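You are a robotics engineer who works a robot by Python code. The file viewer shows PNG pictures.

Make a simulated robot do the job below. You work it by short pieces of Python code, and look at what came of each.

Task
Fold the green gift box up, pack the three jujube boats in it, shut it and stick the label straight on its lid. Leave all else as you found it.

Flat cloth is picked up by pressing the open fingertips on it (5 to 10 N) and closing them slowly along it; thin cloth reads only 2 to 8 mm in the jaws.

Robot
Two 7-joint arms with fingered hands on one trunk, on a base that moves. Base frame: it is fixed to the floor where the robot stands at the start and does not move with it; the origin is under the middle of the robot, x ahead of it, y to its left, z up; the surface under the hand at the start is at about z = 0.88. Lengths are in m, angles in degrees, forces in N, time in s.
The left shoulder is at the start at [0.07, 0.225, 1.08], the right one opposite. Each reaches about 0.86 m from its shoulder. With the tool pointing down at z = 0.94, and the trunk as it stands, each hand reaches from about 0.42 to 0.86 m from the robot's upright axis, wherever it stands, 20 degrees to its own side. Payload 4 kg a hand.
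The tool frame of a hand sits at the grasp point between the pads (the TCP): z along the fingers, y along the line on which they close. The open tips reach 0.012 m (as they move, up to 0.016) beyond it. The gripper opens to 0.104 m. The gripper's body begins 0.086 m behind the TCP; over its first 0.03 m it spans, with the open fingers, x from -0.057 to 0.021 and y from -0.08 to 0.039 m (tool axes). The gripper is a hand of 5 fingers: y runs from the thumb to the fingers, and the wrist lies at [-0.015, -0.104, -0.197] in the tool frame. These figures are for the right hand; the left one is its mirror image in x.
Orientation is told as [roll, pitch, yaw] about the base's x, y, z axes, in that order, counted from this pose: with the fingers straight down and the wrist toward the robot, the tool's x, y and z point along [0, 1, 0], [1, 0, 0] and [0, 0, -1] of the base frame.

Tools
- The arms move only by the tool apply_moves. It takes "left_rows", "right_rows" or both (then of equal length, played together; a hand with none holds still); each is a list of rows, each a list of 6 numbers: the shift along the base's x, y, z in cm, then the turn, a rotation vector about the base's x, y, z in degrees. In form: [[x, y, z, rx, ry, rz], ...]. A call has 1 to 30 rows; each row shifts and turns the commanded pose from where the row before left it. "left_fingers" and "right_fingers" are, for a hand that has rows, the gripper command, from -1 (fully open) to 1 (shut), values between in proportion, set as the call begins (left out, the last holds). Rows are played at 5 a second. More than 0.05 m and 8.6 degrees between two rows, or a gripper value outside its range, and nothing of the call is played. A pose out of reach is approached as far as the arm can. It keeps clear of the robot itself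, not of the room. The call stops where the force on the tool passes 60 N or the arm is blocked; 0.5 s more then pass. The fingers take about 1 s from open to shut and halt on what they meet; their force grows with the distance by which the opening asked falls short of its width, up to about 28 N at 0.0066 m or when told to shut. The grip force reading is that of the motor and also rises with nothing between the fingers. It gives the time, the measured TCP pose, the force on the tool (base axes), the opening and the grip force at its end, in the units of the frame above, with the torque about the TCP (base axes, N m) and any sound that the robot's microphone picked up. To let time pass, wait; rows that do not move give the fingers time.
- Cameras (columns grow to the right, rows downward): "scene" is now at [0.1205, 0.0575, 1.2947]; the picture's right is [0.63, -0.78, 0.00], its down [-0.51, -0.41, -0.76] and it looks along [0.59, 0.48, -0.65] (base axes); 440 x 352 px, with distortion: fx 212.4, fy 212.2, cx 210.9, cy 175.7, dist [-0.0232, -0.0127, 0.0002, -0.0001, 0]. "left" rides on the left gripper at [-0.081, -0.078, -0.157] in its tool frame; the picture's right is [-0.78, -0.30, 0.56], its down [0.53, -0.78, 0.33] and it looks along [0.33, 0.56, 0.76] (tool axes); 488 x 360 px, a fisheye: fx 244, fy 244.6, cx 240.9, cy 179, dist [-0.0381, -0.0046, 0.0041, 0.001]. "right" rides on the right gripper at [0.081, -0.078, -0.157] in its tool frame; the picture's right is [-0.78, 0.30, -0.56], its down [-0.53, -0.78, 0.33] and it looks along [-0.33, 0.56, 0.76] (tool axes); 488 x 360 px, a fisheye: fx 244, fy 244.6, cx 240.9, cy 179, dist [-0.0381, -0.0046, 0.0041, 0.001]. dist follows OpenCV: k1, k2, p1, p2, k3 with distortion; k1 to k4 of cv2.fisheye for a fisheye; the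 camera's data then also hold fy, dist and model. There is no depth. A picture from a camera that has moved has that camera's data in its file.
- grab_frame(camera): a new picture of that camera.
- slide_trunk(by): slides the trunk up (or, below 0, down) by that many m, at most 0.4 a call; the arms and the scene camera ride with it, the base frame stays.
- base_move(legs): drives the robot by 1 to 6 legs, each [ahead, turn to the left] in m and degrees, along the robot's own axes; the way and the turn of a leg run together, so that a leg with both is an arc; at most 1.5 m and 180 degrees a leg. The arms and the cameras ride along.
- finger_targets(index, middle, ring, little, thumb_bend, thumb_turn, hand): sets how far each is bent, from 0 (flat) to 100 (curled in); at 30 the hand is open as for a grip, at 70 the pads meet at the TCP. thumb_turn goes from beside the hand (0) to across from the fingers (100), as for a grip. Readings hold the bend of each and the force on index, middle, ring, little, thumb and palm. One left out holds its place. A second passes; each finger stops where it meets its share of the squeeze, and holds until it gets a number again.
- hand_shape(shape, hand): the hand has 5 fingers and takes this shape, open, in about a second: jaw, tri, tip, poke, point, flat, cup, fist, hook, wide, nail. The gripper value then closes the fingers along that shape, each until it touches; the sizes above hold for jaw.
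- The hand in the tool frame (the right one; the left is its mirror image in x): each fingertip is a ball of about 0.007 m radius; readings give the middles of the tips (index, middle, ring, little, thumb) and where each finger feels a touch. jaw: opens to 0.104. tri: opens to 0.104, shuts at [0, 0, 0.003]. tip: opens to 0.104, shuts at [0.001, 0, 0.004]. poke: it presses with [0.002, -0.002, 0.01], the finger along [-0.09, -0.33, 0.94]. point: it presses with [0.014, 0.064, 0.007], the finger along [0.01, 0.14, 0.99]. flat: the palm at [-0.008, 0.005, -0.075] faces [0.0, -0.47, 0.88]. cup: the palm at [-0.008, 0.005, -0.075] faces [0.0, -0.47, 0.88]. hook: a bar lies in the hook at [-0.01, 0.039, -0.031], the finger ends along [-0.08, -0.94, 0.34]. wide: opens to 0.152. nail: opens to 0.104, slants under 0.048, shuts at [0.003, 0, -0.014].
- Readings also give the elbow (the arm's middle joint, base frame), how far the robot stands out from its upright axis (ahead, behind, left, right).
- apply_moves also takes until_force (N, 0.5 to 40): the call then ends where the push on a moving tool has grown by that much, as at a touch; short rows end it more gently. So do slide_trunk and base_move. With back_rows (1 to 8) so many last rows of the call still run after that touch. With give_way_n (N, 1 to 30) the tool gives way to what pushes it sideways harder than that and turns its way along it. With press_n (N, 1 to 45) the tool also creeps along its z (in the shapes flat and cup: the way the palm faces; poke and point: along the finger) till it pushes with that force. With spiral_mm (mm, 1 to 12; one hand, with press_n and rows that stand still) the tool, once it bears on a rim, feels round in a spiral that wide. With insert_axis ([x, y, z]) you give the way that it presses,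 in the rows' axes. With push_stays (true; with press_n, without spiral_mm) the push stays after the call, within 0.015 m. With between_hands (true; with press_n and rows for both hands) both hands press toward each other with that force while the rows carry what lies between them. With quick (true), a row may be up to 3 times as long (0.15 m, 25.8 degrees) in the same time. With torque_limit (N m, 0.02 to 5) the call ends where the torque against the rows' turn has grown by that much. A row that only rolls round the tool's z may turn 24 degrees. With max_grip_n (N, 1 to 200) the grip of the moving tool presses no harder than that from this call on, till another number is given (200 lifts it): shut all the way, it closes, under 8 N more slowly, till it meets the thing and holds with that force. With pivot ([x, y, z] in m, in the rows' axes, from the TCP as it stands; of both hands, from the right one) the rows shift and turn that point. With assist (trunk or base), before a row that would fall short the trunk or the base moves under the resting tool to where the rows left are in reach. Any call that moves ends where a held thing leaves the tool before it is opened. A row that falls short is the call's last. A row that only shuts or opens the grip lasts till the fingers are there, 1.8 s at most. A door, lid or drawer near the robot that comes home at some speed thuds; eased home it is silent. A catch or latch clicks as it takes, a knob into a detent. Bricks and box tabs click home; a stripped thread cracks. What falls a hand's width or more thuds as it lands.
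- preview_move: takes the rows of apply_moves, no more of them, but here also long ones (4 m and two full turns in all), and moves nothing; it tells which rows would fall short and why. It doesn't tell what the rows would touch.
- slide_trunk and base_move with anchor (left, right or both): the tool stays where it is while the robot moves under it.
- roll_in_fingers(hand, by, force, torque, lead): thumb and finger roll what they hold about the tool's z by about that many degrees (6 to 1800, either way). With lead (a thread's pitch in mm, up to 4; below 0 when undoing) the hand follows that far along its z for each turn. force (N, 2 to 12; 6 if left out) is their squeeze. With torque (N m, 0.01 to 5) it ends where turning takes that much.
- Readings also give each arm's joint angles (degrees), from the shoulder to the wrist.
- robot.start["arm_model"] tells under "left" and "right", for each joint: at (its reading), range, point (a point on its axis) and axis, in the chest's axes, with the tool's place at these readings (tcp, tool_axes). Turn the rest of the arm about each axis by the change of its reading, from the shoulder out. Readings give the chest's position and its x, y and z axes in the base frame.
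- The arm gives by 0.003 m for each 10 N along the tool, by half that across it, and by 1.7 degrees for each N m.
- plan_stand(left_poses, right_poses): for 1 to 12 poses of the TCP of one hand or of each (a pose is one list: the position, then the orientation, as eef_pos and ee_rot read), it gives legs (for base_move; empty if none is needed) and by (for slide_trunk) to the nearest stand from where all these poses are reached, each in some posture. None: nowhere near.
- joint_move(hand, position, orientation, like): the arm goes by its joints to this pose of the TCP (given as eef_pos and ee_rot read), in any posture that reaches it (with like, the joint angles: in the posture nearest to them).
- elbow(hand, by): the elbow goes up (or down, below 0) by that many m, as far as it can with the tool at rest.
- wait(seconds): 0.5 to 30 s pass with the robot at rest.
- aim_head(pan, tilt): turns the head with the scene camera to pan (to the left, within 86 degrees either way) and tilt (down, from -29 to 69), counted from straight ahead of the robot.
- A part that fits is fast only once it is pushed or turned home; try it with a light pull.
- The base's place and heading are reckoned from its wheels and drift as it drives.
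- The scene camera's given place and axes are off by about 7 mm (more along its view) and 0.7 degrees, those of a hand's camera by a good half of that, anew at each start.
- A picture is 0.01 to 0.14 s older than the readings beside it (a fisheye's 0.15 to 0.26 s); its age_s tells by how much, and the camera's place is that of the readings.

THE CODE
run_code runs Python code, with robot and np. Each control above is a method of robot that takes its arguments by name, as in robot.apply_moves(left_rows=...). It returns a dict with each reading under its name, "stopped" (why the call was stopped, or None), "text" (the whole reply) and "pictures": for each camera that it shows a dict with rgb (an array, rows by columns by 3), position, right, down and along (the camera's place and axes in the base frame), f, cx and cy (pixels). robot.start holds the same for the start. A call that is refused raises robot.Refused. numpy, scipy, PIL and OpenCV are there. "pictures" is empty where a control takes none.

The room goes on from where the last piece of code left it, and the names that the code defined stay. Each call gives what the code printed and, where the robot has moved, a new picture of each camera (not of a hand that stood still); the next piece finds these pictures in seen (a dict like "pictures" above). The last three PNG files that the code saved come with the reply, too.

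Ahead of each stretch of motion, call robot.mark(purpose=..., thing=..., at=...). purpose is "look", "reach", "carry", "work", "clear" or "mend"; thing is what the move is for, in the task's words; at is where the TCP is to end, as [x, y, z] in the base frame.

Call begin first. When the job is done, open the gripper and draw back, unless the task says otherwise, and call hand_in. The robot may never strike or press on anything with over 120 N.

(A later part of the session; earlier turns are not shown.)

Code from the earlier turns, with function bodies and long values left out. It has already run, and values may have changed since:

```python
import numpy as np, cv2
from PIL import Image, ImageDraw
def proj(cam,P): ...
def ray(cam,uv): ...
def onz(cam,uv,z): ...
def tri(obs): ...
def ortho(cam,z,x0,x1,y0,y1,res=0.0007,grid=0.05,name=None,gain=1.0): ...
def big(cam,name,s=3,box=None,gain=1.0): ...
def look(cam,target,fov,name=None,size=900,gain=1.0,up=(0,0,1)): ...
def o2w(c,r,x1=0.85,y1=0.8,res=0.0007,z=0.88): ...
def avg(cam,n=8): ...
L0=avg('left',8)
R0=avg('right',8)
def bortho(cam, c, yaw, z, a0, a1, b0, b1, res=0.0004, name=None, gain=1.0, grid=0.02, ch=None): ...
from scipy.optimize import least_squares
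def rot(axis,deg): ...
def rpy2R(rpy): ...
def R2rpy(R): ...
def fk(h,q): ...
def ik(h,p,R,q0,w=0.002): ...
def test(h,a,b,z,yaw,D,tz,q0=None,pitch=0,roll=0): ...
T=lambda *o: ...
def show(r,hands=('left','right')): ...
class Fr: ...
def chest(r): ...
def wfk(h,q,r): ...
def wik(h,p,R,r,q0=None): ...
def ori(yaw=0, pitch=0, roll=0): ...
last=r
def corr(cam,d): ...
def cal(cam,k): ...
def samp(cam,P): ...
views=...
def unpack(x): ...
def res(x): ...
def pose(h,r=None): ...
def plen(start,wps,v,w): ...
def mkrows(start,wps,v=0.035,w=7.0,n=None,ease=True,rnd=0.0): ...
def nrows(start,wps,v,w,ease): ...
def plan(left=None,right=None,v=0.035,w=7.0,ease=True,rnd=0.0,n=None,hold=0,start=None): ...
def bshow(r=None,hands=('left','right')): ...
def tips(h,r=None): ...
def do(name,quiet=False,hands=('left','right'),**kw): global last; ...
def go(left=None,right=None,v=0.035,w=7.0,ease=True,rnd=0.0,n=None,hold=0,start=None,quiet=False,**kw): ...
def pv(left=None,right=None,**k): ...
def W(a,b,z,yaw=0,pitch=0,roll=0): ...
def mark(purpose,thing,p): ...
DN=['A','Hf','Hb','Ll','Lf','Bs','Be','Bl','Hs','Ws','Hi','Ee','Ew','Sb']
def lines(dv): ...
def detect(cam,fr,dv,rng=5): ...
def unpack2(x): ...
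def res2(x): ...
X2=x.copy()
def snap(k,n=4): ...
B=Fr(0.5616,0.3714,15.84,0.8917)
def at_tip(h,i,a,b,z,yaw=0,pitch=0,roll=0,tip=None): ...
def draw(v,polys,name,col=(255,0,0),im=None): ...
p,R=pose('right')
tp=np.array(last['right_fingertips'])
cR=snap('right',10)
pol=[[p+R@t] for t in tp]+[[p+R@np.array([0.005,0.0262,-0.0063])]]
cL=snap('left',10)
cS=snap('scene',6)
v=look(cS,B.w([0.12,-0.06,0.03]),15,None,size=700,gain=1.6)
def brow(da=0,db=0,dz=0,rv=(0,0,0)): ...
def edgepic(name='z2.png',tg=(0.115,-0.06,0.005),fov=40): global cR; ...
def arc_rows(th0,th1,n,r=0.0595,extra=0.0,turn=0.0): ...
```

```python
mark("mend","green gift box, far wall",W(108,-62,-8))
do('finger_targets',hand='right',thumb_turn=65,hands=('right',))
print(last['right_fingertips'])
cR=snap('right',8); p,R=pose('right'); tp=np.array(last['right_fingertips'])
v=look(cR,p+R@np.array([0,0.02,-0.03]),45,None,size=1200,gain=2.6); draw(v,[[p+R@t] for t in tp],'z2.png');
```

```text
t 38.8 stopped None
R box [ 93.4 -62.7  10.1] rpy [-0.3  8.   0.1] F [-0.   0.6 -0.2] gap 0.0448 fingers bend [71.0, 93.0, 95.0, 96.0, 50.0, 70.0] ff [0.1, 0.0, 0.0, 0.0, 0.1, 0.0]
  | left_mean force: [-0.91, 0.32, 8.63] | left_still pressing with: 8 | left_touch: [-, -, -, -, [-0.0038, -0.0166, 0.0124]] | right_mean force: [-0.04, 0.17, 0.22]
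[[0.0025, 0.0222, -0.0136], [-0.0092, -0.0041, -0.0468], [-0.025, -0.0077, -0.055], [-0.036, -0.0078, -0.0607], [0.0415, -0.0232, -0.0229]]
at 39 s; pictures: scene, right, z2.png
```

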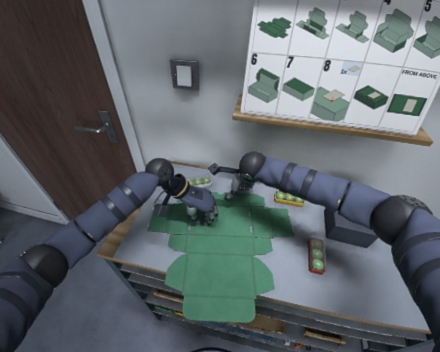

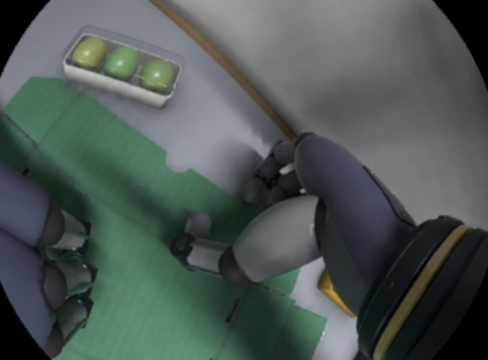

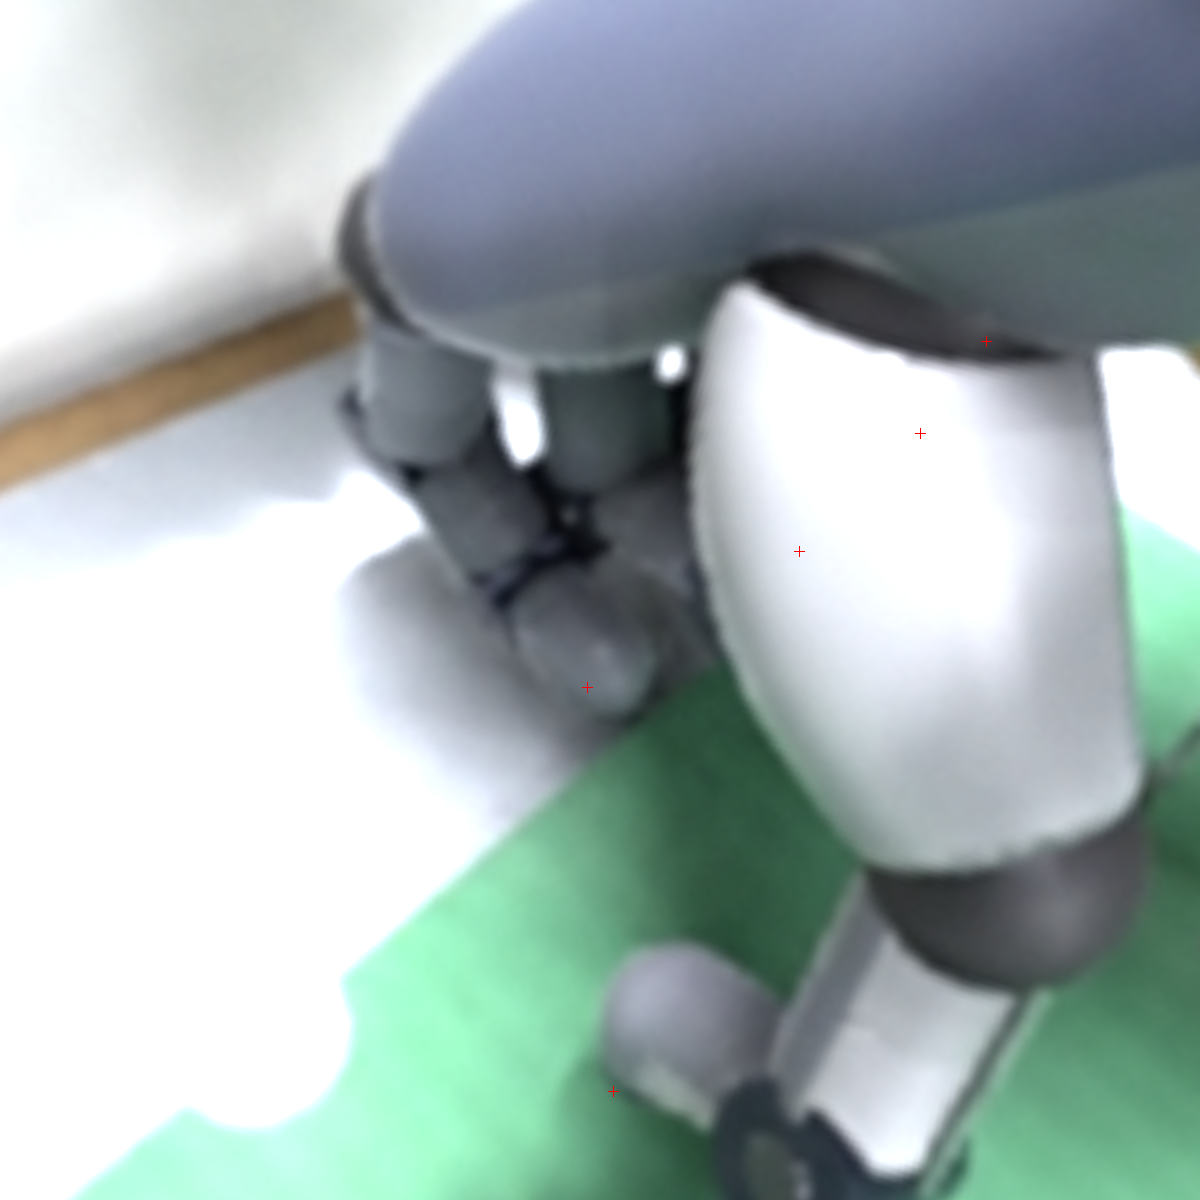

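```python
def toolcam(c,h,p,R):
    d=dict(c); d['position']=R.T@(c['position']-p)
    for k in ('right','down','along'): d[k]=R.T@c[k]
    return d
nom=np.array([[0.006,0.059,0.003],[-0.011,0.059,0.004],[-0.028,0.06,0],[-0.043,0.057,-0.019],[0,-0.06,0.002]])
def circ(v,P,r,col):
    uv=proj(v,P)[0]; d=np.linalg.norm(np.asarray(P)-v['position'])
    cv2.circle(v['rgb'],tuple(int(x) for x in uv),int(v['f']*r/d),col,1,cv2.LINE_AA)
ims=[]
for h,c0 in (('right',R0),('left',L0)):
    p,R=pose(h,robot.start); tc=toolcam(c0,h,p,R); print(h,tc['position'].round(4),tc['along'].round(3))
    N=nom*[1 if h=='right' else -1,1,1]; row=[]
    for tg in (N[1],N[4]):
        v=look(tc,tg,22,None,size=600,gain=2.2,up=(0,0,-1)); v['rgb']=np.ascontiguousarray(v['rgb'])
        for t in N:
            circ(v,t,0.007,(255,0,0))
            uv=proj(cal(tc,h),t)[0]; P=tc['position']+ray(tc,uv)*np.linalg.norm(t-tc['position']); circ(v,P,0.007,(0,255,255))
        row.append(v['rgb'])
    ims.append(np.hstack(row))
Image.fromarray(np.vstack(ims)).save('z1.png')
```

```text
right [ 0.0806 -0.077  -0.1564] [-0.333  0.557  0.761]
left [-0.0825 -0.0764 -0.158 ] [0.333 0.557 0.761]
at 39 s; pictures: z1.png
```

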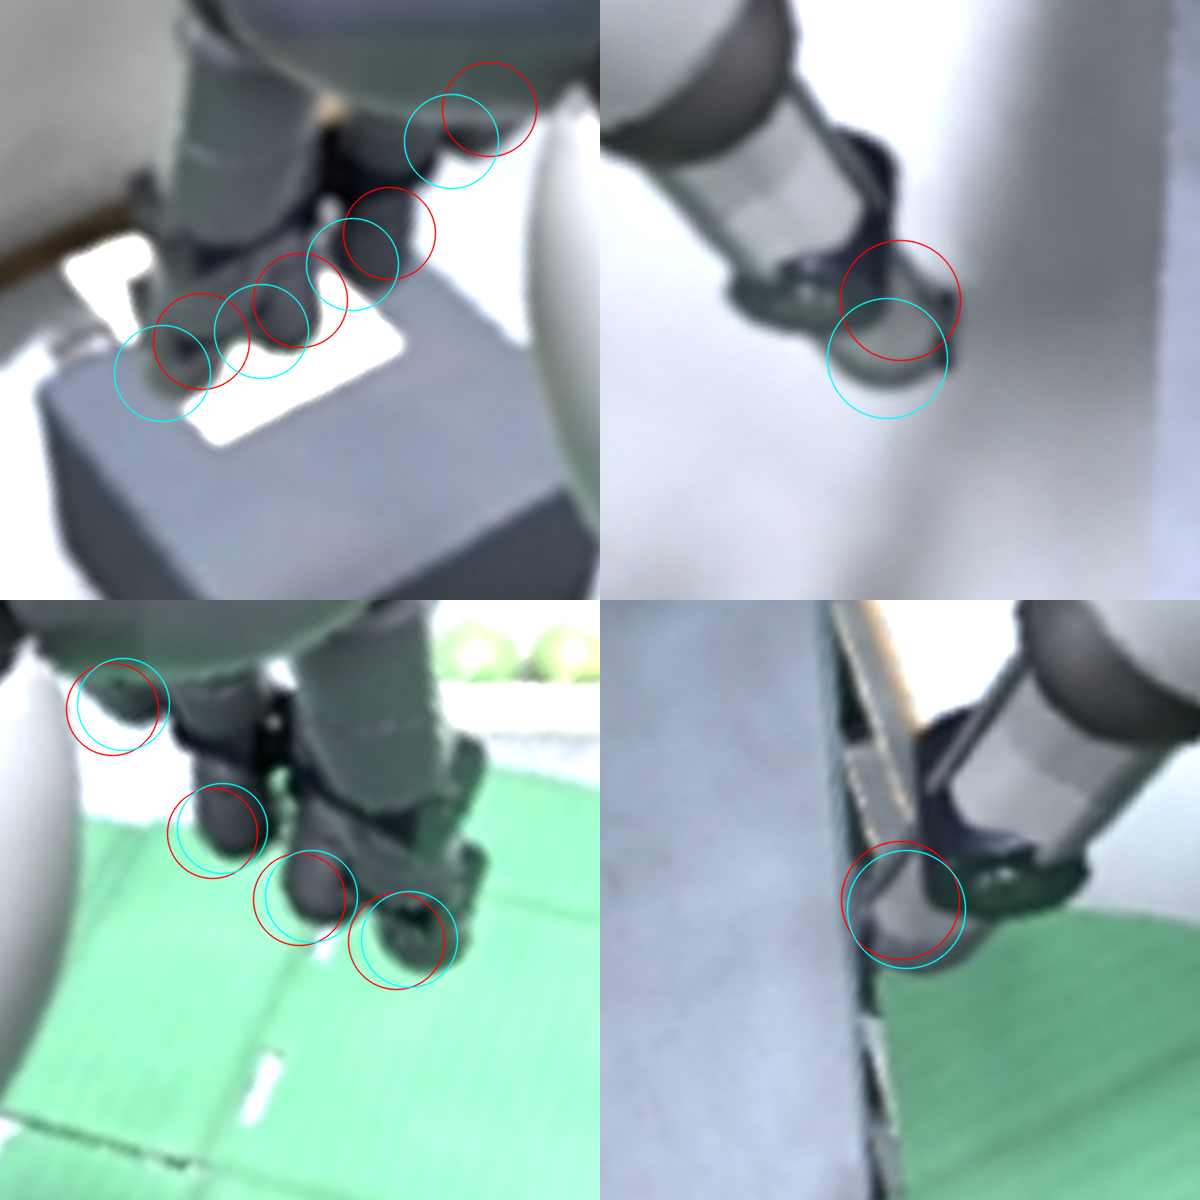

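```python
tipobs=[];TC={}
for h,c0,d in (('right',R0,{0:(183,357),1:(281,312),2:(372,248),4:(286,331)}),('left',L0,{0:(421,329),1:(325,283),2:(234,218),4:(320,314)})):
    p,R=pose(h,robot.start); tc=toolcam(c0,h,p,R); N=nom*[1 if h=='right' else -1,1,1]
    TC[h]=dict(tc,position=np.array([0.081*(1 if h=='right' else -1),-0.078,-0.157]))
    for i,uv in d.items():
        v=look(tc,N[4] if i==4 else N[1],22,None,size=600,up=(0,0,-1))
        tipobs.append((h,N[i],proj(tc,tc['position']+ray(v,uv))[0]))
S4=avg('scene',4); R4=avg('right',6); L4=avg('left',6)
views.update({'R4':(R4,'right',1),'L4':(L4,'left',1)}); VN=list(views)
def unpack2(x):
    cals,fr=unpack(x); return cals,fr,x[25:25+len(DN)],x[25+len(DN):].reshape(-1,6)*np.r_[[0.0008]*3,[np.radians(0.13)]*3]
def res3(x):
    cals,fr,dv,vn=unpack2(x)
    return np.r_[res2(x),(x[21]-0.8917)/0.0008,np.concatenate([(proj(corr(TC[h],cals[h]),P)[0]-uv)/1.0 for h,P,uv in tipobs])]
x=np.r_[X2,np.zeros(12)]
for it in range(2):
    cals,fr,dv,vn=unpack2(x); DET={};RAYS={}
    for j,v in enumerate(VN):
        c,kk,e=views[v]; DET[v]=detect(corr(c,cals[kk]+vn[j]),fr[e],dv,4 if it==0 else 3)
        ci=dict(c,right=np.eye(3)[0],down=np.eye(3)[1],along=np.eye(3)[2]); RAYS[v]=np.array([ray(ci,uv) for _,uv in DET[v]])
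    s=least_squares(res3,x,x_scale='jac',loss='soft_l1',f_scale=2,max_nfev=40); x=s.x
print({v:len(DET[v]) for v in VN},'rms',np.sqrt(np.mean(s.fun**2)).round(2)); print(x[:18].round(1),x[18:25].round(4)); print(s.fun[-17:].round(1))
print({k:float(v) for k,v in zip(DN,x[25:25+len(DN)].round(1))})
X3=x.copy(); CAL,frs,dv,vn=unpack2(X3); print((vn*[1000,1000,1000,57,57,57]).round(2))
```

```text
{'S0': 42, 'S1': 28, 'R0': 31, 'L0': 49, 'S2': 51, 'R2': 43, 'L2': 36, 'S3': 42, 'R3': 38, 'L3': 40, 'R4': 6, 'L4': 37} rms 0.57
[-0.7  1.   1.9 -1.9  0.1 -0.2 -0.5  0.7  0.9 -0.4  1.2 -0.7  0.9  0.4
  0.3 -0.5  1.5 -0.4] [ 0.5567  0.3786 16.4587  0.8919  0.5618  0.3723 15.7429]
[ 0.3 -0.3 -0.7 -0.8 -0.3 -0.5 -0.6 -0.   0.5  0.2 -0.8  0.4 -0.2  0.1
 -0.6 -0.5  0.3]
{'A': 57.7, 'Hf': 59.4, 'Hb': 58.8, 'Ll': 112.1, 'Lf': 51.4, 'Bs': 103.4, 'Be': 100.1, 'Bl': 92.1, 'Hs': 59.4, 'Ws': 7.4, 'Hi': 56.2, 'Ee': 153.8, 'Ew': 143.0, 'Sb': 96.8}
[[ 0.06  0.04  0.23 -0.01  0.03 -0.04]
 [-0.12 -0.05  0.03  0.02 -0.05 -0.03]
 [ 0.96  0.32 -0.09  0.04  0.05 -0.04]
 [-0.21  0.58  0.73 -0.04 -0.06  0.13]
 [-0.06  0.13 -0.03 -0.03  0.02  0.04]
 [ 0.14  0.38 -0.01 -0.11  0.06  0.01]
 [ 0.28  0.1   0.36  0.07  0.01  0.19]
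 [ 0.01  0.03 -0.08 -0.03  0.    0.02]
 [ 0.57  0.46  0.53 -0.08  0.13  0.08]
 [-0.29  1.09 -1.05  0.01  0.28 -0.19]
 [-0.23 -0.34 -0.25  0.04 -0.03 -0.06]
 [ 0.06 -0.6   0.06 -0.19 -0.1  -0.27]]
at 39 s; pictures: none, as the robot has not moved
```

```python
B=Fr(0.5618,0.3723,15.75,0.8917)
def touch(h,r=None):
    r=r or last
    if h+'_touch' not in r: return None
    p,R=pose(h,r); o=[]
    for i,t in enumerate(r[h+'_touch']):
        if t is not None and not isinstance(t,str) and len(t)==3:
            o.append((i,'box',(B.l(p+R@np.array(t))*1000).round(1).tolist(),'rel',(B.R.T@R@(np.array(t)-r[h+'_fingertips'][i])*1000).round(1).tolist()))
    return o
ti=[0.0024,0.0215,-0.014]
t1=at_tip('right',0,128,-60,15,0,0,tip=ti); t=at_tip('right',0,130,-60,7,0,-3,tip=ti)
mark("mend","green gift box, far wall",t)
go(right=[t1,t],v=0.008,w=4,quiet=True)
do('apply_moves',right_rows=[brow(dz=-1)]*2+[[0]*6]*4,press_n=3,hands=('right',))
print(tips('right')[[0,4]],touch('right'))
```

```text
t 41.5 stopped None
R box [110.2 -61.2 -10.8] rpy [ 0.2 -3.2  0.1] F [-0.1 -0.3  3.1] gap 0.0462 fingers bend [71.0, 93.0, 95.0, 96.0, 50.0, 67.0] ff [3.1, 0.1, 0.1, 0.1, 0.0, 0.0]
  | left_mean force: [-0.52, 0.01, 8.12] | left_still pressing with: 8 | left_touch: [[-0.0098, 0.0134, 0.0134], -, -, -, [-0.0034, -0.0153, 0.0125]] | right_mean force: [0.59, 0.03, 2.97] | right_touch: [[0.0053, 0.0175, -0.0073], -, -, -, -] | right joints allow a turn about the tool's z of: [90.0, -50.0]
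[[130.5 -58.6   5.9]
 [ 86.6 -16.3  11.7]] [(0, 'box', [127.3, -55.9, -2.5], 'rel', [-3.2, 2.6, -8.4])]
at 42 s; pictures: scene, right
```

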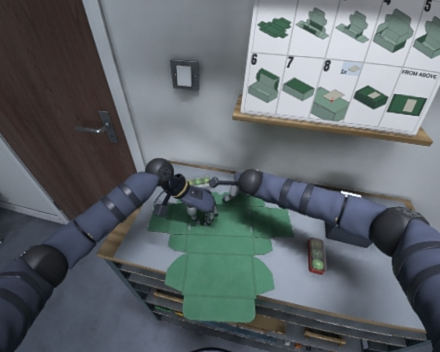

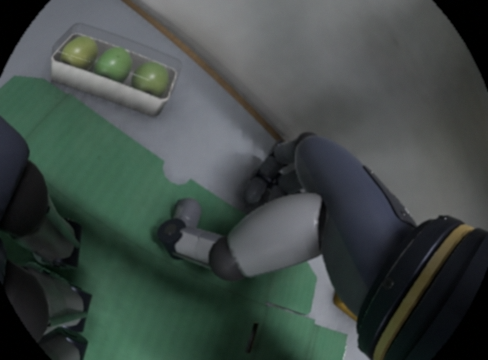

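```python
mark("work","green gift box, far wall",W(96,-61,-11))
do('apply_moves',right_rows=[brow(-2)]*3+[brow(-1.5)]*5+[brow()]*2,press_n=3)
print(tips('right')[0],touch('right'))
def edgepic(name='z2.png',tg=(0.115,-0.06,0.005),fov=40,th=0):
    global cR
    cR=snap('right'); v=look(cR,B.w(tg),fov,None,gain=2.2)
    a=0.0577+0.0594*np.cos(np.radians(th)); z=0.0594*np.sin(np.radians(th))
    draw(v,[[B.w([a,b,z]) for b in (-0.1,0.1)],[B.w([0.0577,b,0]) for b in (-0.1,0.1)]],name)
edgepic()
```

```text
t 43.9 stopped None
L box [-19.3  56.6  13.4] rpy [  0.1  -0.1 -90. ] F [-1.1  0.   6.8] gap 0.011 jaw bend [66.0, 66.0, 66.0, 65.0, 66.0, 100.0] ff [0.3, 0.1, 0.1, 0.1, 7.3, 0.0]
R box [ 98.  -61.  -10.2] rpy [ 0.5 -3.1  0.1] F [ 1.7 -0.1  3.8] gap 0.0472 fingers bend [70.0, 93.0, 95.0, 96.0, 50.0, 67.0] ff [3.5, 0.1, 0.0, 0.0, 0.0, 0.0]
  | left_mean force: [0.06, 0.13, 7.3] | left_still pressing with: 8 | left_touch: [-, -, -, -, [-0.0027, -0.0161, 0.0122]] | right_mean force: [2.08, 0.43, 3.46] | right_touch: [[0.0052, 0.0187, -0.0077], -, -, -, -] | right joints allow a turn about the tool's z of: [100.0, -50.0]
[120.3 -59.1   5. ] [(0, 'box', [116.3, -55.8, -1.5], 'rel', [-4.1, 3.3, -6.5])]
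at 44 s; pictures: scene, right, z2.png
```

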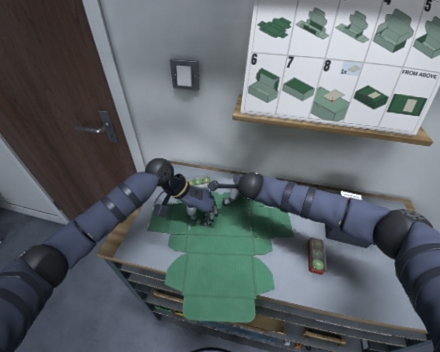

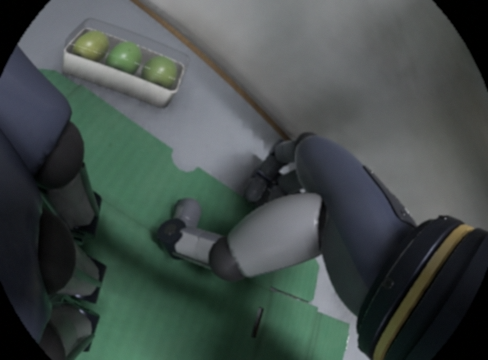

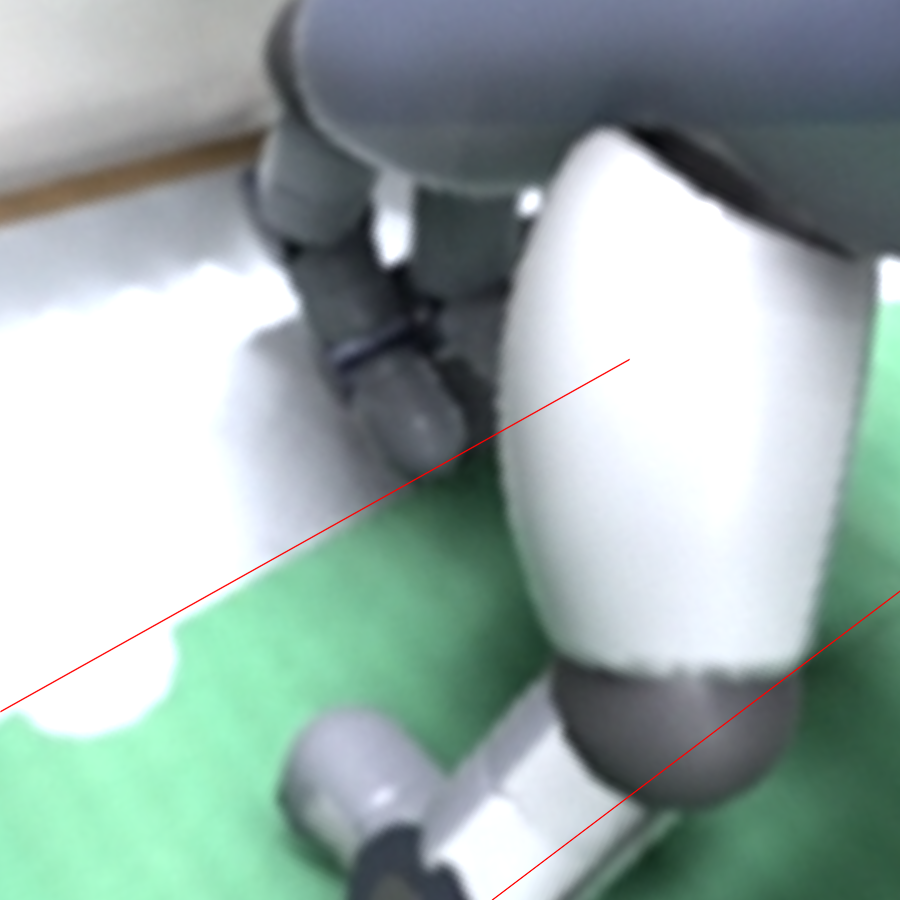

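```python
mark("work","green gift box, hold the floor down",W(-19,57,11,-90))
do('apply_moves',left_rows=[[0]*6]*3,press_n=28,push_stays=True)
print(touch('left'))
mark("work","green gift box, far wall",W(91,-61,-1))
do('apply_moves',right_rows=[brow(-1.5),brow(-1.5),brow(-1,0,1.5),brow(-0.8,0,2),brow(-0.8,0,2),brow(-0.8,0,2),brow(-0.8,0,2),brow(),brow()])
print(tips('right')[0],touch('right')); edgepic(fov=60,tg=(0.1,-0.03,0.005))
```

```text
t 44.7 stopped None
L box [-18.7  54.8  12.1] rpy [  0.3  -0.2 -90. ] F [-2.2  2.8 28.3] gap 0.0116 jaw bend [67.0, 66.0, 66.0, 65.0, 65.0, 100.0] ff [3.5, 0.2, 0.0, 0.0, 24.3, 0.1]
R box [ 95.5 -61.5 -10. ] rpy [ 0.1 -3.2  0.1] F [2.6 0.9 2.7] gap 0.0484 fingers bend [69.0, 93.0, 95.0, 96.0, 50.0, 67.0] ff [3.9, 0.1, 0.1, 0.0, 0.1, 0.0]
  | left_mean force: [-1.81, 1.18, 19.61] | left_still pressing with: 28 | left_touch: [[-0.0098, 0.0113, 0.0119], -, -, -, [-0.0043, -0.0166, 0.012]] | right_mean force: [2.44, 0.97, 2.21] | right_touch: [[0.0029, 0.019, -0.0076], -, -, -, -] | left joints allow a turn about the tool's z of: [120.0, -140.0]
[(0, 'box', [-28.5, 43.5, 0.2], 'rel', [-3.5, 0.8, -8.1]), (4, 'box', [-22.9, 71.4, 0.0], 'rel', [-3.4, 3.2, -9.0])]
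t 46.6 stopped None
L box [-18.6  55.2  12. ] rpy [  0.1   0.1 -90. ] F [-2.2  2.9 26.1] gap 0.0114 jaw bend [66.0, 66.0, 66.0, 65.0, 66.0, 100.0] ff [3.5, 0.4, 0.0, 0.1, 22.8, 0.0]
R box [ 90.2 -61.4  -3.2] rpy [ 0.1 -3.2  0.1] F [ 4.2  0.8 -1.1] gap 0.0517 fingers bend [64.0, 93.0, 95.0, 96.0, 50.0, 67.0] ff [4.7, 0.0, 0.0, 0.1, 0.0, 0.0]
  | left_mean force: [-4.13, 2.86, 28.91] | left_still pressing with: 28 | left_touch: [[-0.0095, 0.0131, 0.0117], [0.0074, 0.0095, 0.012], -, -, [-0.0043, -0.016, 0.0122]] | right_mean force: [5.0, 1.68, -1.32] | right_touch: [[-0.0026, 0.0231, -0.0058], -, -, -, -] | right joints allow a turn about the tool's z of: [100.0, -50.0]
[116.7 -60.4  10.1] [(0, 'box', [113.0, -64.0, 3.9], 'rel', [-3.8, -3.6, -6.2])]
at 47 s; pictures: scene, right, z2.png
```

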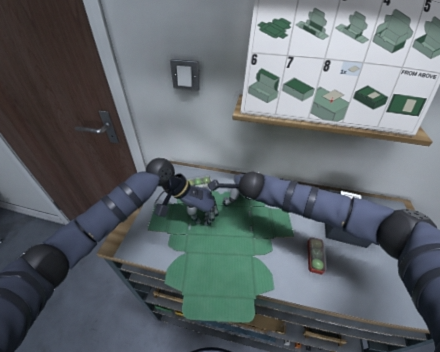

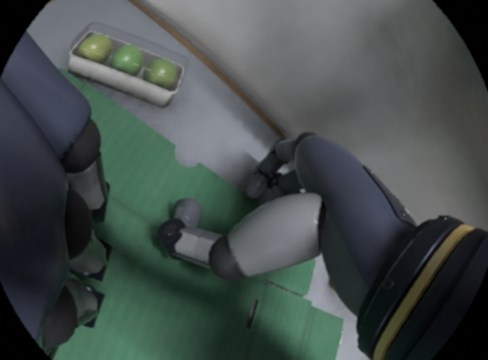

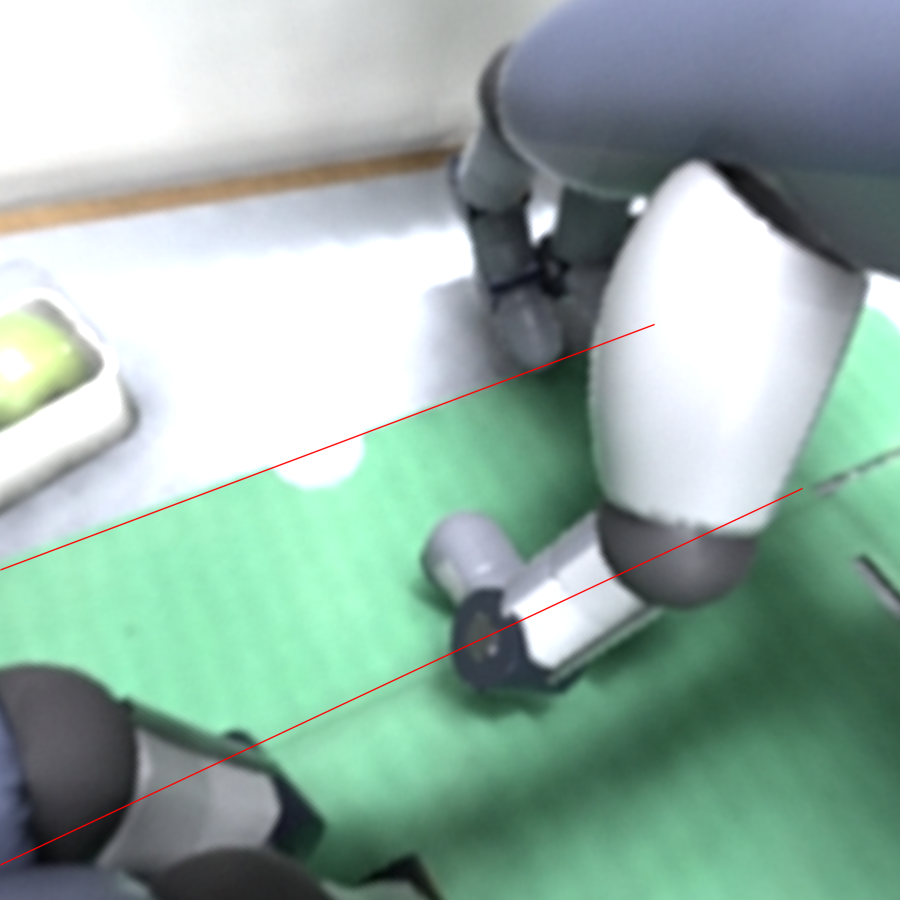

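```python
mark("work","green gift box, far wall",W(80,-61,24))
do('apply_moves',right_rows=arc_rows(6,36,6,r=0.058,extra=0.0005)+[brow()]*2)
print(tips('right')[0],touch('right')); edgepic(fov=70,tg=(0.09,-0.03,0.015),th=36)
```

```text
t 49.1 stopped None
L box [-19.4  58.   12.4] rpy [  0.3  -0.1 -89.6] F [-2.3  3.9 29.5] gap 0.0076 jaw bend [65.0, 66.0, 66.0, 65.0, 68.0, 100.0] ff [2.9, 0.0, 0.1, 0.0, 26.0, 0.0]
R box [ 77.2 -61.6  25.4] rpy [ 0.2 -3.1  0.2] F [-0.7  0.2  0.5] gap 0.0465 fingers bend [71.0, 93.0, 95.0, 96.0, 50.0, 67.0] ff [0.0, 0.1, 0.1, 0.0, 0.0, 0.0]
  | left_mean force: [-2.81, 2.51, 27.18] | left_still pressing with: 28 | left_touch: [[-0.0103, 0.0133, 0.0127], -, -, -, [-0.003, -0.0158, 0.0111]] | right_mean force: [0.1, 0.15, -0.05] | right joints allow a turn about the tool's z of: [120.0, -130.0]
[ 98.6 -59.5  41.6] None
at 49 s; pictures: scene, right, left, z2.png
```

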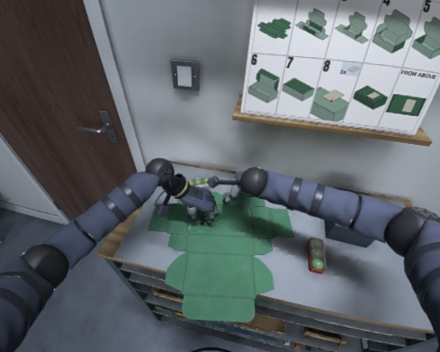

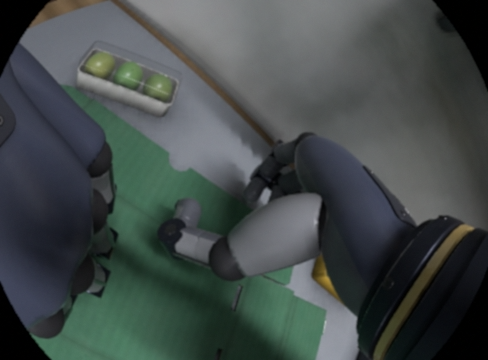

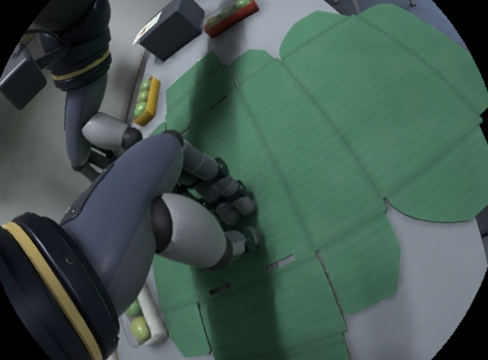

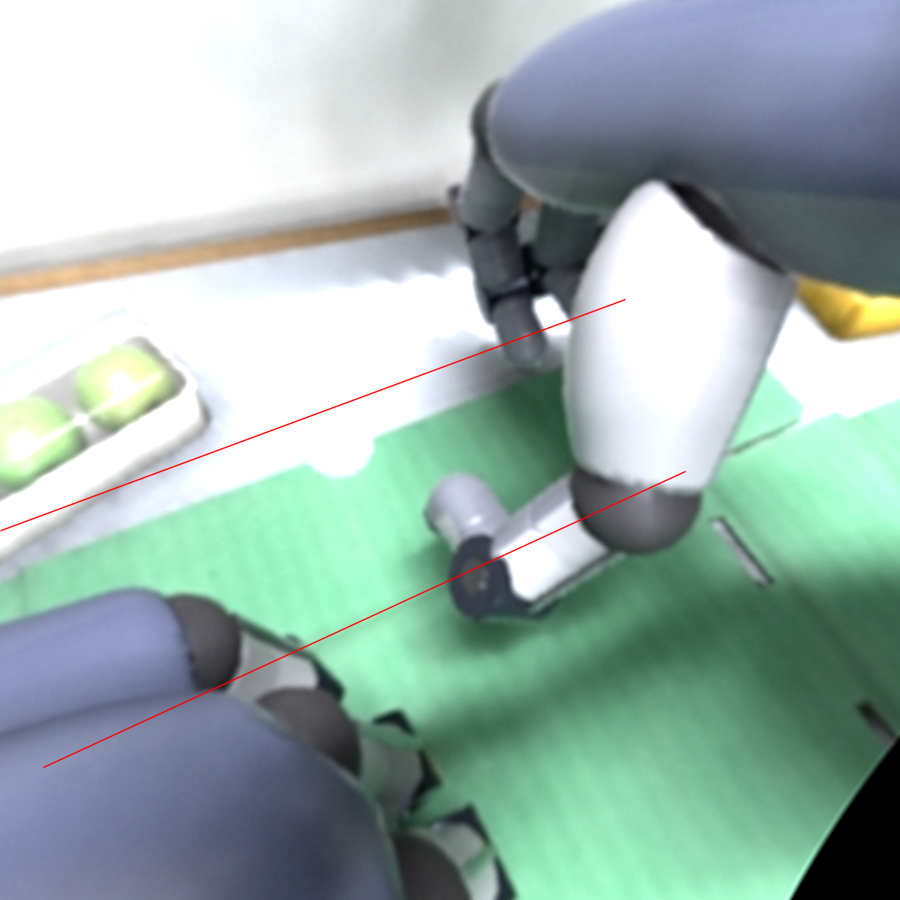

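```python
h6=r'''
DM=dict(A=57.7,Hf=59.4,Hb=58.8,Ll=112.1,Lf=51.4,Bs=103.4,Be=100.1,Bl=92.1,Hs=59.4,Ws=7.4,Hi=56.2,Ee=153.8,Ew=143.0,Sb=96.8)
def hinge(pt,axis,ang):
    R=rot(axis,ang); T=np.eye(4); T[:3,:3]=R; p=np.array([pt[0],pt[1],-1.0]); T[:3,3]=p-R@p; return T
def model(g):
    d=DM; A=d['A']; G=lambda k:g.get(k,0.); o={}
    a1=A+d['Hf']; a2=-A-d['Hb']; a3=a2-d['Ll']; a4=a3-d['Lf']
    Tf=hinge((A,0),(0,-1,0),G('front')); Tb=hinge((-A,0),(0,1,0),G('back')); Tl=Tb@hinge((a2,0),(0,1,0),G('lid')); Tt=Tl@hinge((a3,0),(0,1,0),G('flap'))
    Bs,Be,Bl=d['Bs'],d['Be'],d['Bl']
    o['base']=(np.eye(4),[(A,Bs),(A,-Bs),(-A,-Bs),(-A,Bs)])
    o['front']=(Tf,[(A,Be),(a1,Be),(a1,12),(a1-8,8),(a1-11,0),(a1-8,-8),(a1,-12),(a1,-Be),(A,-Be)])
    o['back']=(Tb,[(-A,Be),(a2,Be),(a2,-Be),(-A,-Be)])
    o['lid']=(Tl,[(a2,Bl),(a3,Bl),(a3,-Bl),(a2,-Bl)])
    o['flap']=(Tt,[(a3,87.5),(a4+20,87.5),(a4+6,82),(a4,68),(a4,-68),(a4+6,-82),(a4+20,-87.5),(a3,-87.5)])
    for s,n in ((1,'L'),(-1,'R')):
        Ee=d['Ee']
        o['ef'+n]=(Tf@hinge((0,s*Be),(s,0,0),G('ef'+n)),[(A+3,s*Be),(A+3,s*(Ee-5)),(A+8,s*Ee),(100,s*Ee),(113,s*129),(115,s*Be)])
        o['eb'+n]=(Tb@hinge((0,s*Be),(s,0,0),G('eb'+n)),[(-A-3,s*Be),(-A-3,s*(Ee-5)),(-A-8,s*Ee),(-99,s*Ee),(-112,s*129),(-114,s*Be)])
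        o['w'+n]=(Tl@hinge((0,s*Bl),(s,0,0),G('w'+n)),[(-118,s*Bl),(-123,s*106),(-134,s*120),(-150,s*133),(-167,s*d['Ew']),(-204,s*d['Ew']),(-221,s*Bl)])
        b1=Bs+d['Hs']; b2=b1+d['Ws']; b3=b2+d['Hi']
        T1=hinge((0,s*Bs),(s,0,0),G('s'+n)); T2=T1@hinge((0,s*b1),(s,0,0),G('t'+n)); T3=T2@hinge((0,s*b2),(s,0,0),G('i'+n))
        o['s'+n]=(T1,[(59,s*Bs),(59,s*b1),(-59,s*b1),(-59,s*Bs)])
        o['t'+n]=(T2,[(56,s*b1),(55.5,s*b2),(-55.5,s*b2),(-56,s*b1)])
        o['i'+n]=(T3,[(55.5,s*b2),(52,s*b3),(-52,s*b3),(-55.5,s*b2)])
        for q in (1,-1): o['slot%s%d'%(n,q)]=(np.eye(4),[(q*19,s*94.5),(q*43,s*94.5),(q*43,s*99),(q*19,s*99)])
    return {k:(np.c_[np.array(P,float),np.zeros(len(P)),np.ones(len(P))]@T.T)[:,:3] for k,(T,P) in o.items()}
def overlay(c,g,name,tg=(0,0,20),fov=70,size=1100,gain=1.8,fr=None,only=None,up=(0,0,1)):
    fr=fr or B
    v=look(c,fr.w(np.array(tg)/1000),fov,None,size=size,gain=gain,up=up)
    M=model(g); draw(v,[fr.w(np.r_[P,P[:1]]/1000) for k,P in M.items() if only is None or k in only],name); return v
'''
open('helpers6.py','w').write(h6); exec(h6)
def fitflat(cams,fr0,use):
    fr=fr0
    for it in range(3):
        obs=[]; Ls=lines(dv)
        for c in cams:
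            for li,uv in detect(c,fr,dv,5 if it==0 else 3):
                if use(Ls[li]): obs.append((Ls[li],onz(c,uv,fr.o[2]),np.linalg.norm(c['position']-fr.o)))
        f=lambda x:np.array([(Fr(x[0],x[1],x[2],fr.o[2]).l(P)[L[1]]*1000-L[2])/(d*3) for L,P,d in obs])
        s=least_squares(f,[fr.o[0],fr.o[1],fr.yaw],loss='soft_l1',x_scale=[.001,.001,.3]); fr=Fr(s.x[0],s.x[1],s.x[2],fr.o[2])
    print('n',len(obs),'rms',np.sqrt(np.mean(s.fun**2)).round(2),'frame',s.x.round(4),'shift',(fr0.l(fr.o)*1000).round(1)); return fr
cL=snap('left');cR=snap('right');cS=snap('scene')
notfront=lambda L: not((L[1]==0 and L[2]>70) or (L[1]==1 and L[3]>60))
B1=fitflat([cL,cR,cS],B,notfront)
overlay(cR,{},'z1.png',tg=(70,-40,0),fov=75,fr=B1); overlay(cL,{},'z2.png',tg=(0,30,0),fov=100,fr=B1);
```

```text
n 74 rms 0.47 frame [ 0.5607  0.3712 15.2921] shift [-1.4 -0.7  0. ]
at 49 s; pictures: z1.png, z2.png
```

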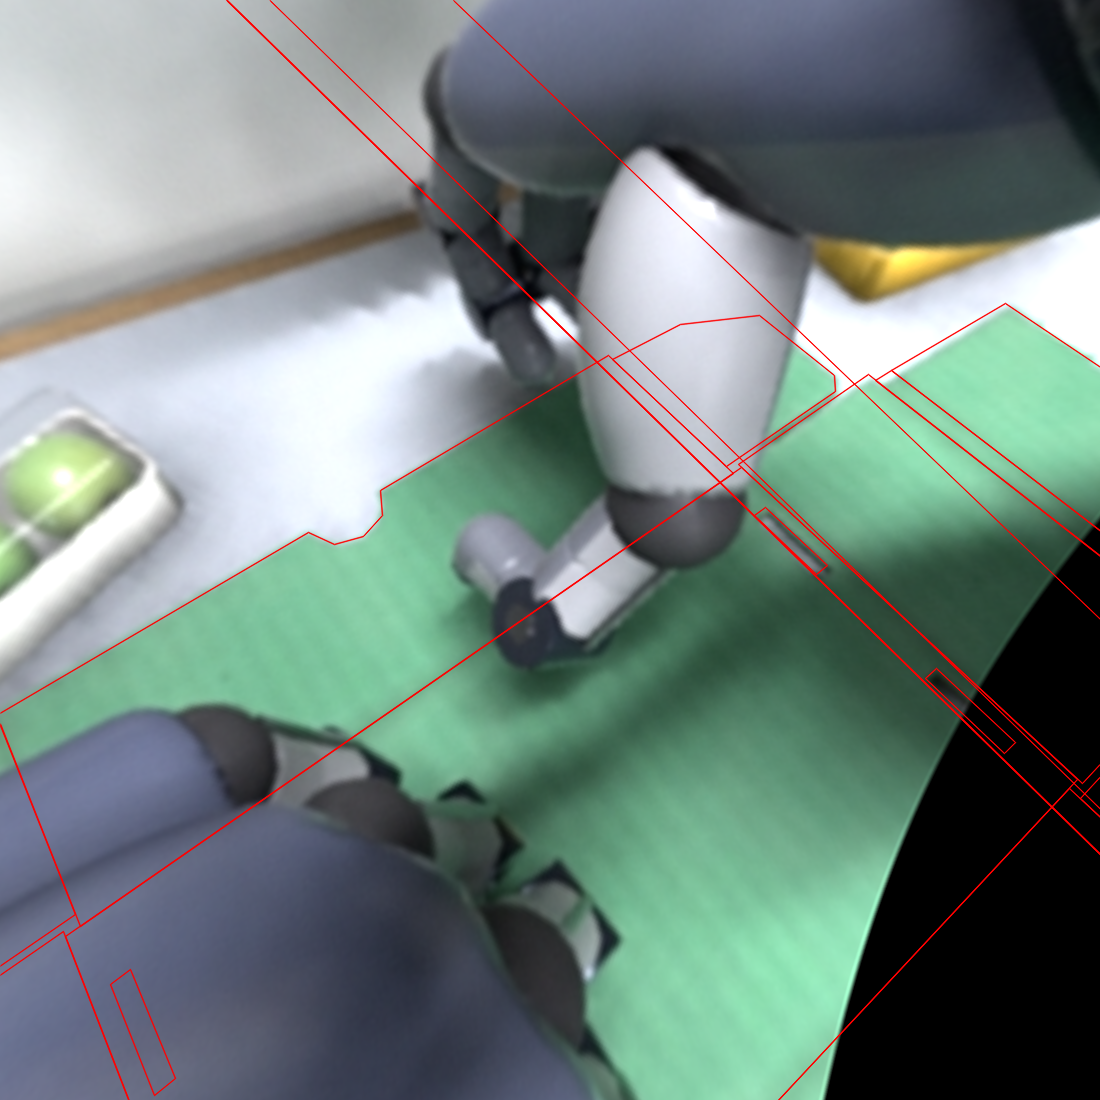

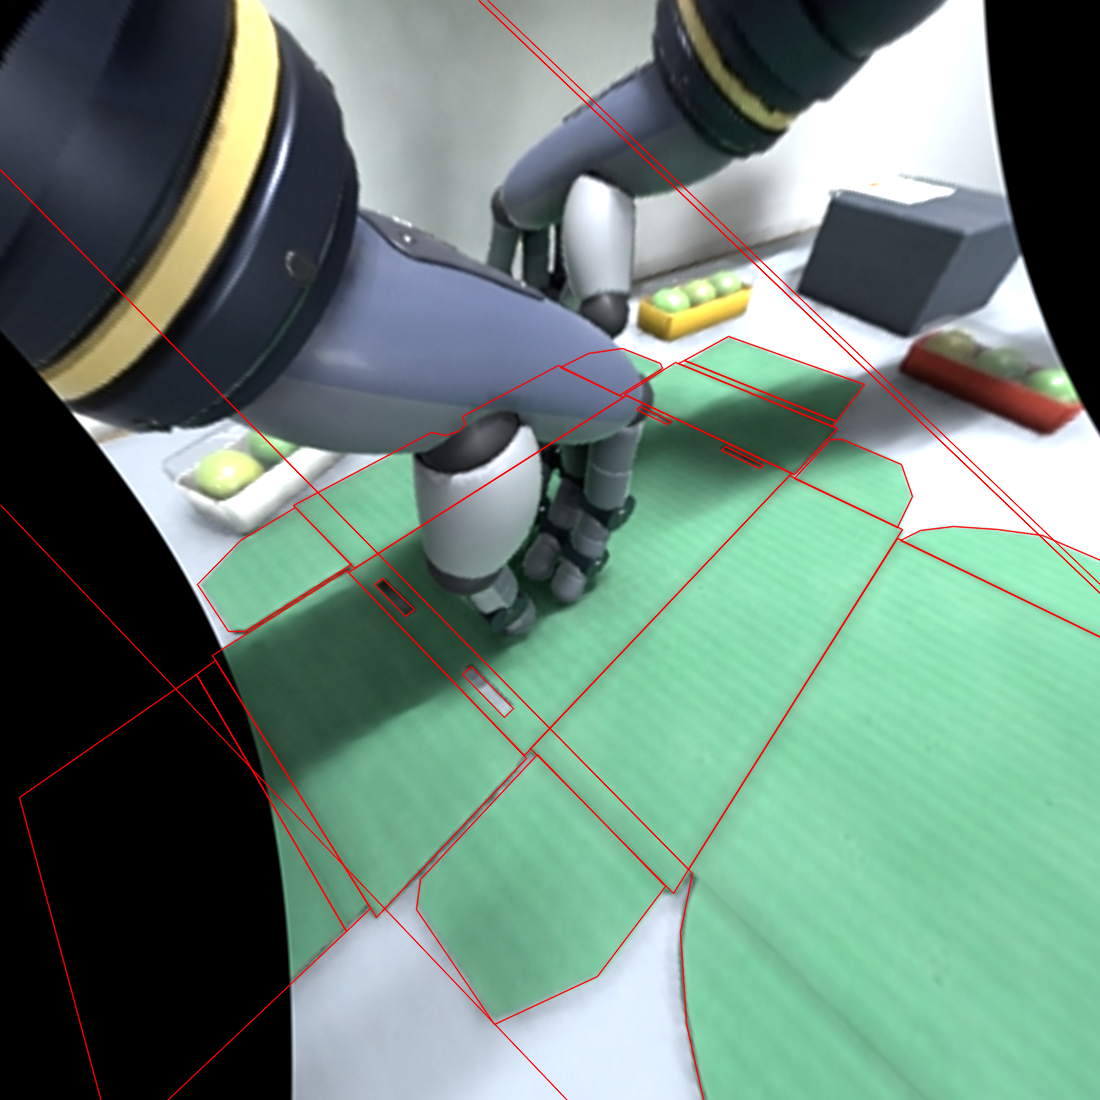

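```python
def draw(v,polys,name,col=(255,0,0),im=None):
    im=np.ascontiguousarray(v['rgb']) if im is None else im
    for P in polys:
        P=np.array(P)
        if len(P)==1:
            cv2.drawMarker(im,tuple(int(x) for x in proj(v,P)[0]),col,cv2.MARKER_CROSS,11,1); continue
        for p0,p1 in zip(P[:-1],P[1:]):
            uv=proj(v,np.linspace(p0,p1,8)); uv=uv[uv[:,0]>-5000]
            if len(uv)>1: cv2.polylines(im,[np.round(uv).astype(np.int32)],False,col,1,cv2.LINE_AA)
    if name: Image.fromarray(im).save(name)
    return im
B=B1
mark("mend","green gift box, far wall",W(115,-60,0))
do('hand_shape',shape='hook',hand='right',hands=('right',))
print(last['right_fingertips'])
pv(left=[W(-25,57,45,-90),W(-255,50,45,-90),W(-255,50,-5,-90)],rnd=0.8)
cR=snap('right');cL=snap('left'); look(cL,B.w([0.08,-0.05,0.07]),60,'z1.png',gain=2.0);
```

```text
t 50.7 stopped None
R box [ 79.  -60.9  24.7] rpy [ 0.2 -3.1  0.5] F [-0.9 -0.2  0.3] gap 0.0401 hook bend [57.0, 49.0, 56.0, 61.0, 78.0, 18.0] ff [0.1, 0.0, 0.1, 0.0, 0.0, 0.0]
  | left_still pressing with: 28 | left_touch: [[-0.0102, 0.0123, 0.0112], -, -, -, [-0.003, -0.0168, 0.0111]]
[[0.0086, 0.0352, -0.0149], [-0.0097, 0.0407, -0.0082], [-0.0284, 0.0339, -0.0142], [-0.0465, 0.0263, -0.0279], [0.0493, 0.0492, -0.0418]]
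every row is in reach
left fingertips at the last pose, as now bent (base frame): [[0.298, 0.342, 0.866], [0.315, 0.346, 0.866], [0.33, 0.349, 0.87], [0.346, 0.351, 0.882], [0.297, 0.368, 0.867]]
at 51 s; pictures: scene, right, left, z1.png
```

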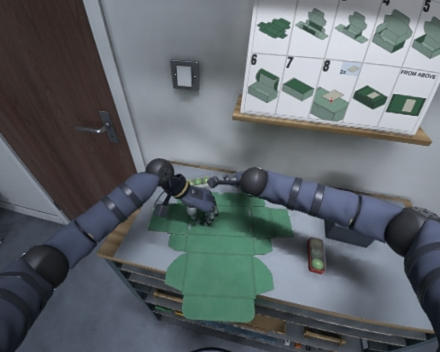

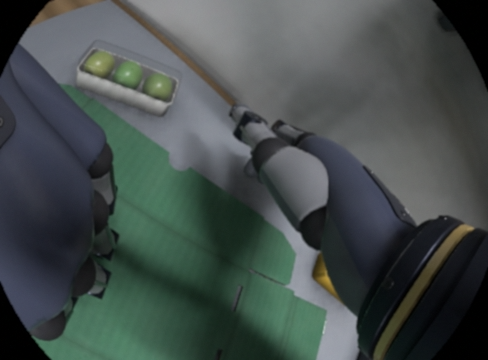

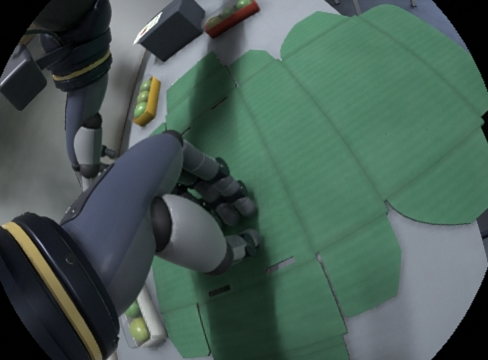

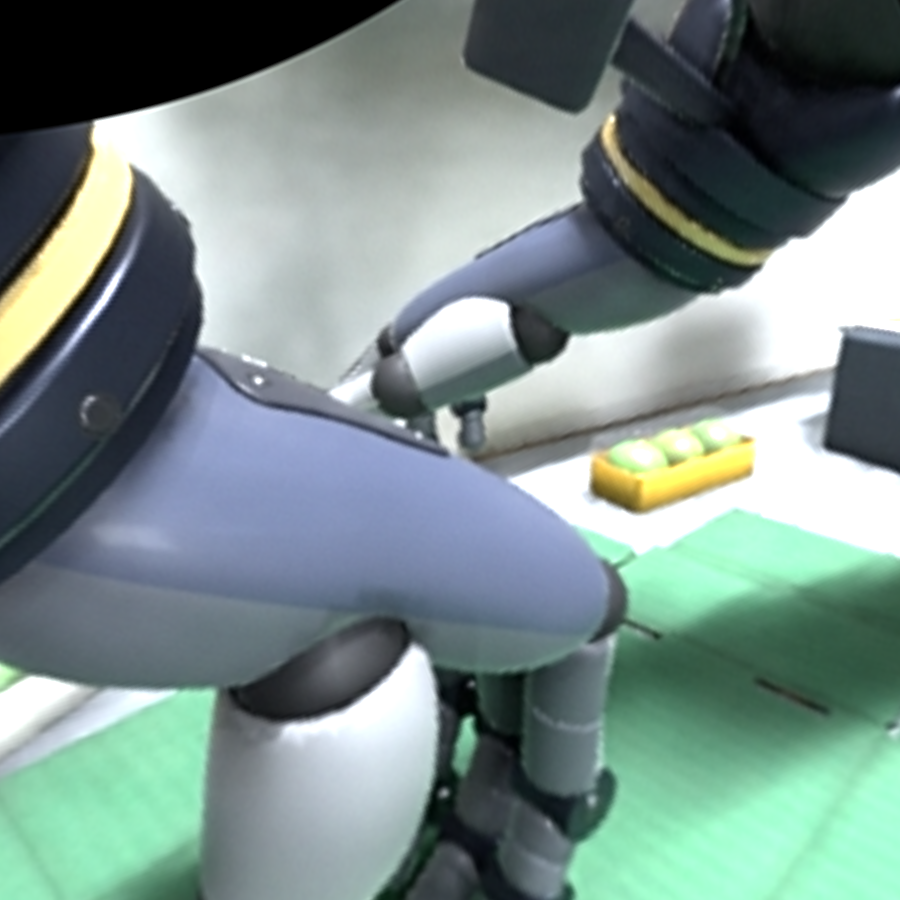

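```python
import re
def cmdpos(h):
    r=robot.preview_move(**{h+'_rows':[[0]*6]}); m=re.search(r'\[\[.*\]\]',r['text']); T=np.array(eval(m.group(0)))
    p,R=pose(h); return (T-np.array(last[h+'_fingertips'])@R.T).mean(0),R
cl=cmdpos('left'); print(B.l(cl[0])*1000,B.l(cmdpos('right')[0])*1000)
tL=W(-255,50,24,-90); tR=W(97,-55,2,0,0)
mark("mend","green gift box, overhanging flap",tL)
go(left=[W(-21,57,30,-90),W(-120,55,40,-90),W(-245,50,35,-90),tL],right=[W(100,-57,25,0,-1),tR],start={'left':cl},v=0.03,rnd=0.6)
print(tips('right')); print(tips('left'))
```

```text
[-18.92584359  57.95728772  -3.33759536] [ 80.03321758 -60.42784892  24.74589743]
t 54.0 stopped None
L box [-254.5   49.7   24.5] rpy [ -0.4   0.  -89.8] F [ 0.1 -0.  -0.4] gap 0.0107 jaw bend [65.0, 66.0, 66.0, 65.0, 65.0, 100.0] ff [0.1, 0.0, 0.0, 0.1, 0.1, 0.1]
R box [ 98.4 -54.    1.8] rpy [-0.1  0.   0.1] F [-0.2  0.1 -0.5] gap 0.0401 hook bend [59.0, 52.0, 58.0, 68.0, 78.0, 13.0] ff [0.0, 0.0, 0.0, 0.0, 0.0, 0.0]
  | left joints allow a turn about the tool's z of: [220.0, -60.0] | right joints allow a turn about the tool's z of: [90.0, -110.0]
[[ 131.8  -46.    18.2]
 [ 136.2  -63.2   11.5]
 [ 129.3  -83.5   17.7]
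 [ 119.9 -101.    31.5]
 [ 145.8   -5.3   43.6]]
[[-260.9   36.6   20.6]
 [-243.1   37.1   20.3]
 [-226.8   37.2   24.6]
 [-211.6   35.2   36.6]
 [-255.    62.9   21.3]]
at 54 s; pictures: scene, right, left
```

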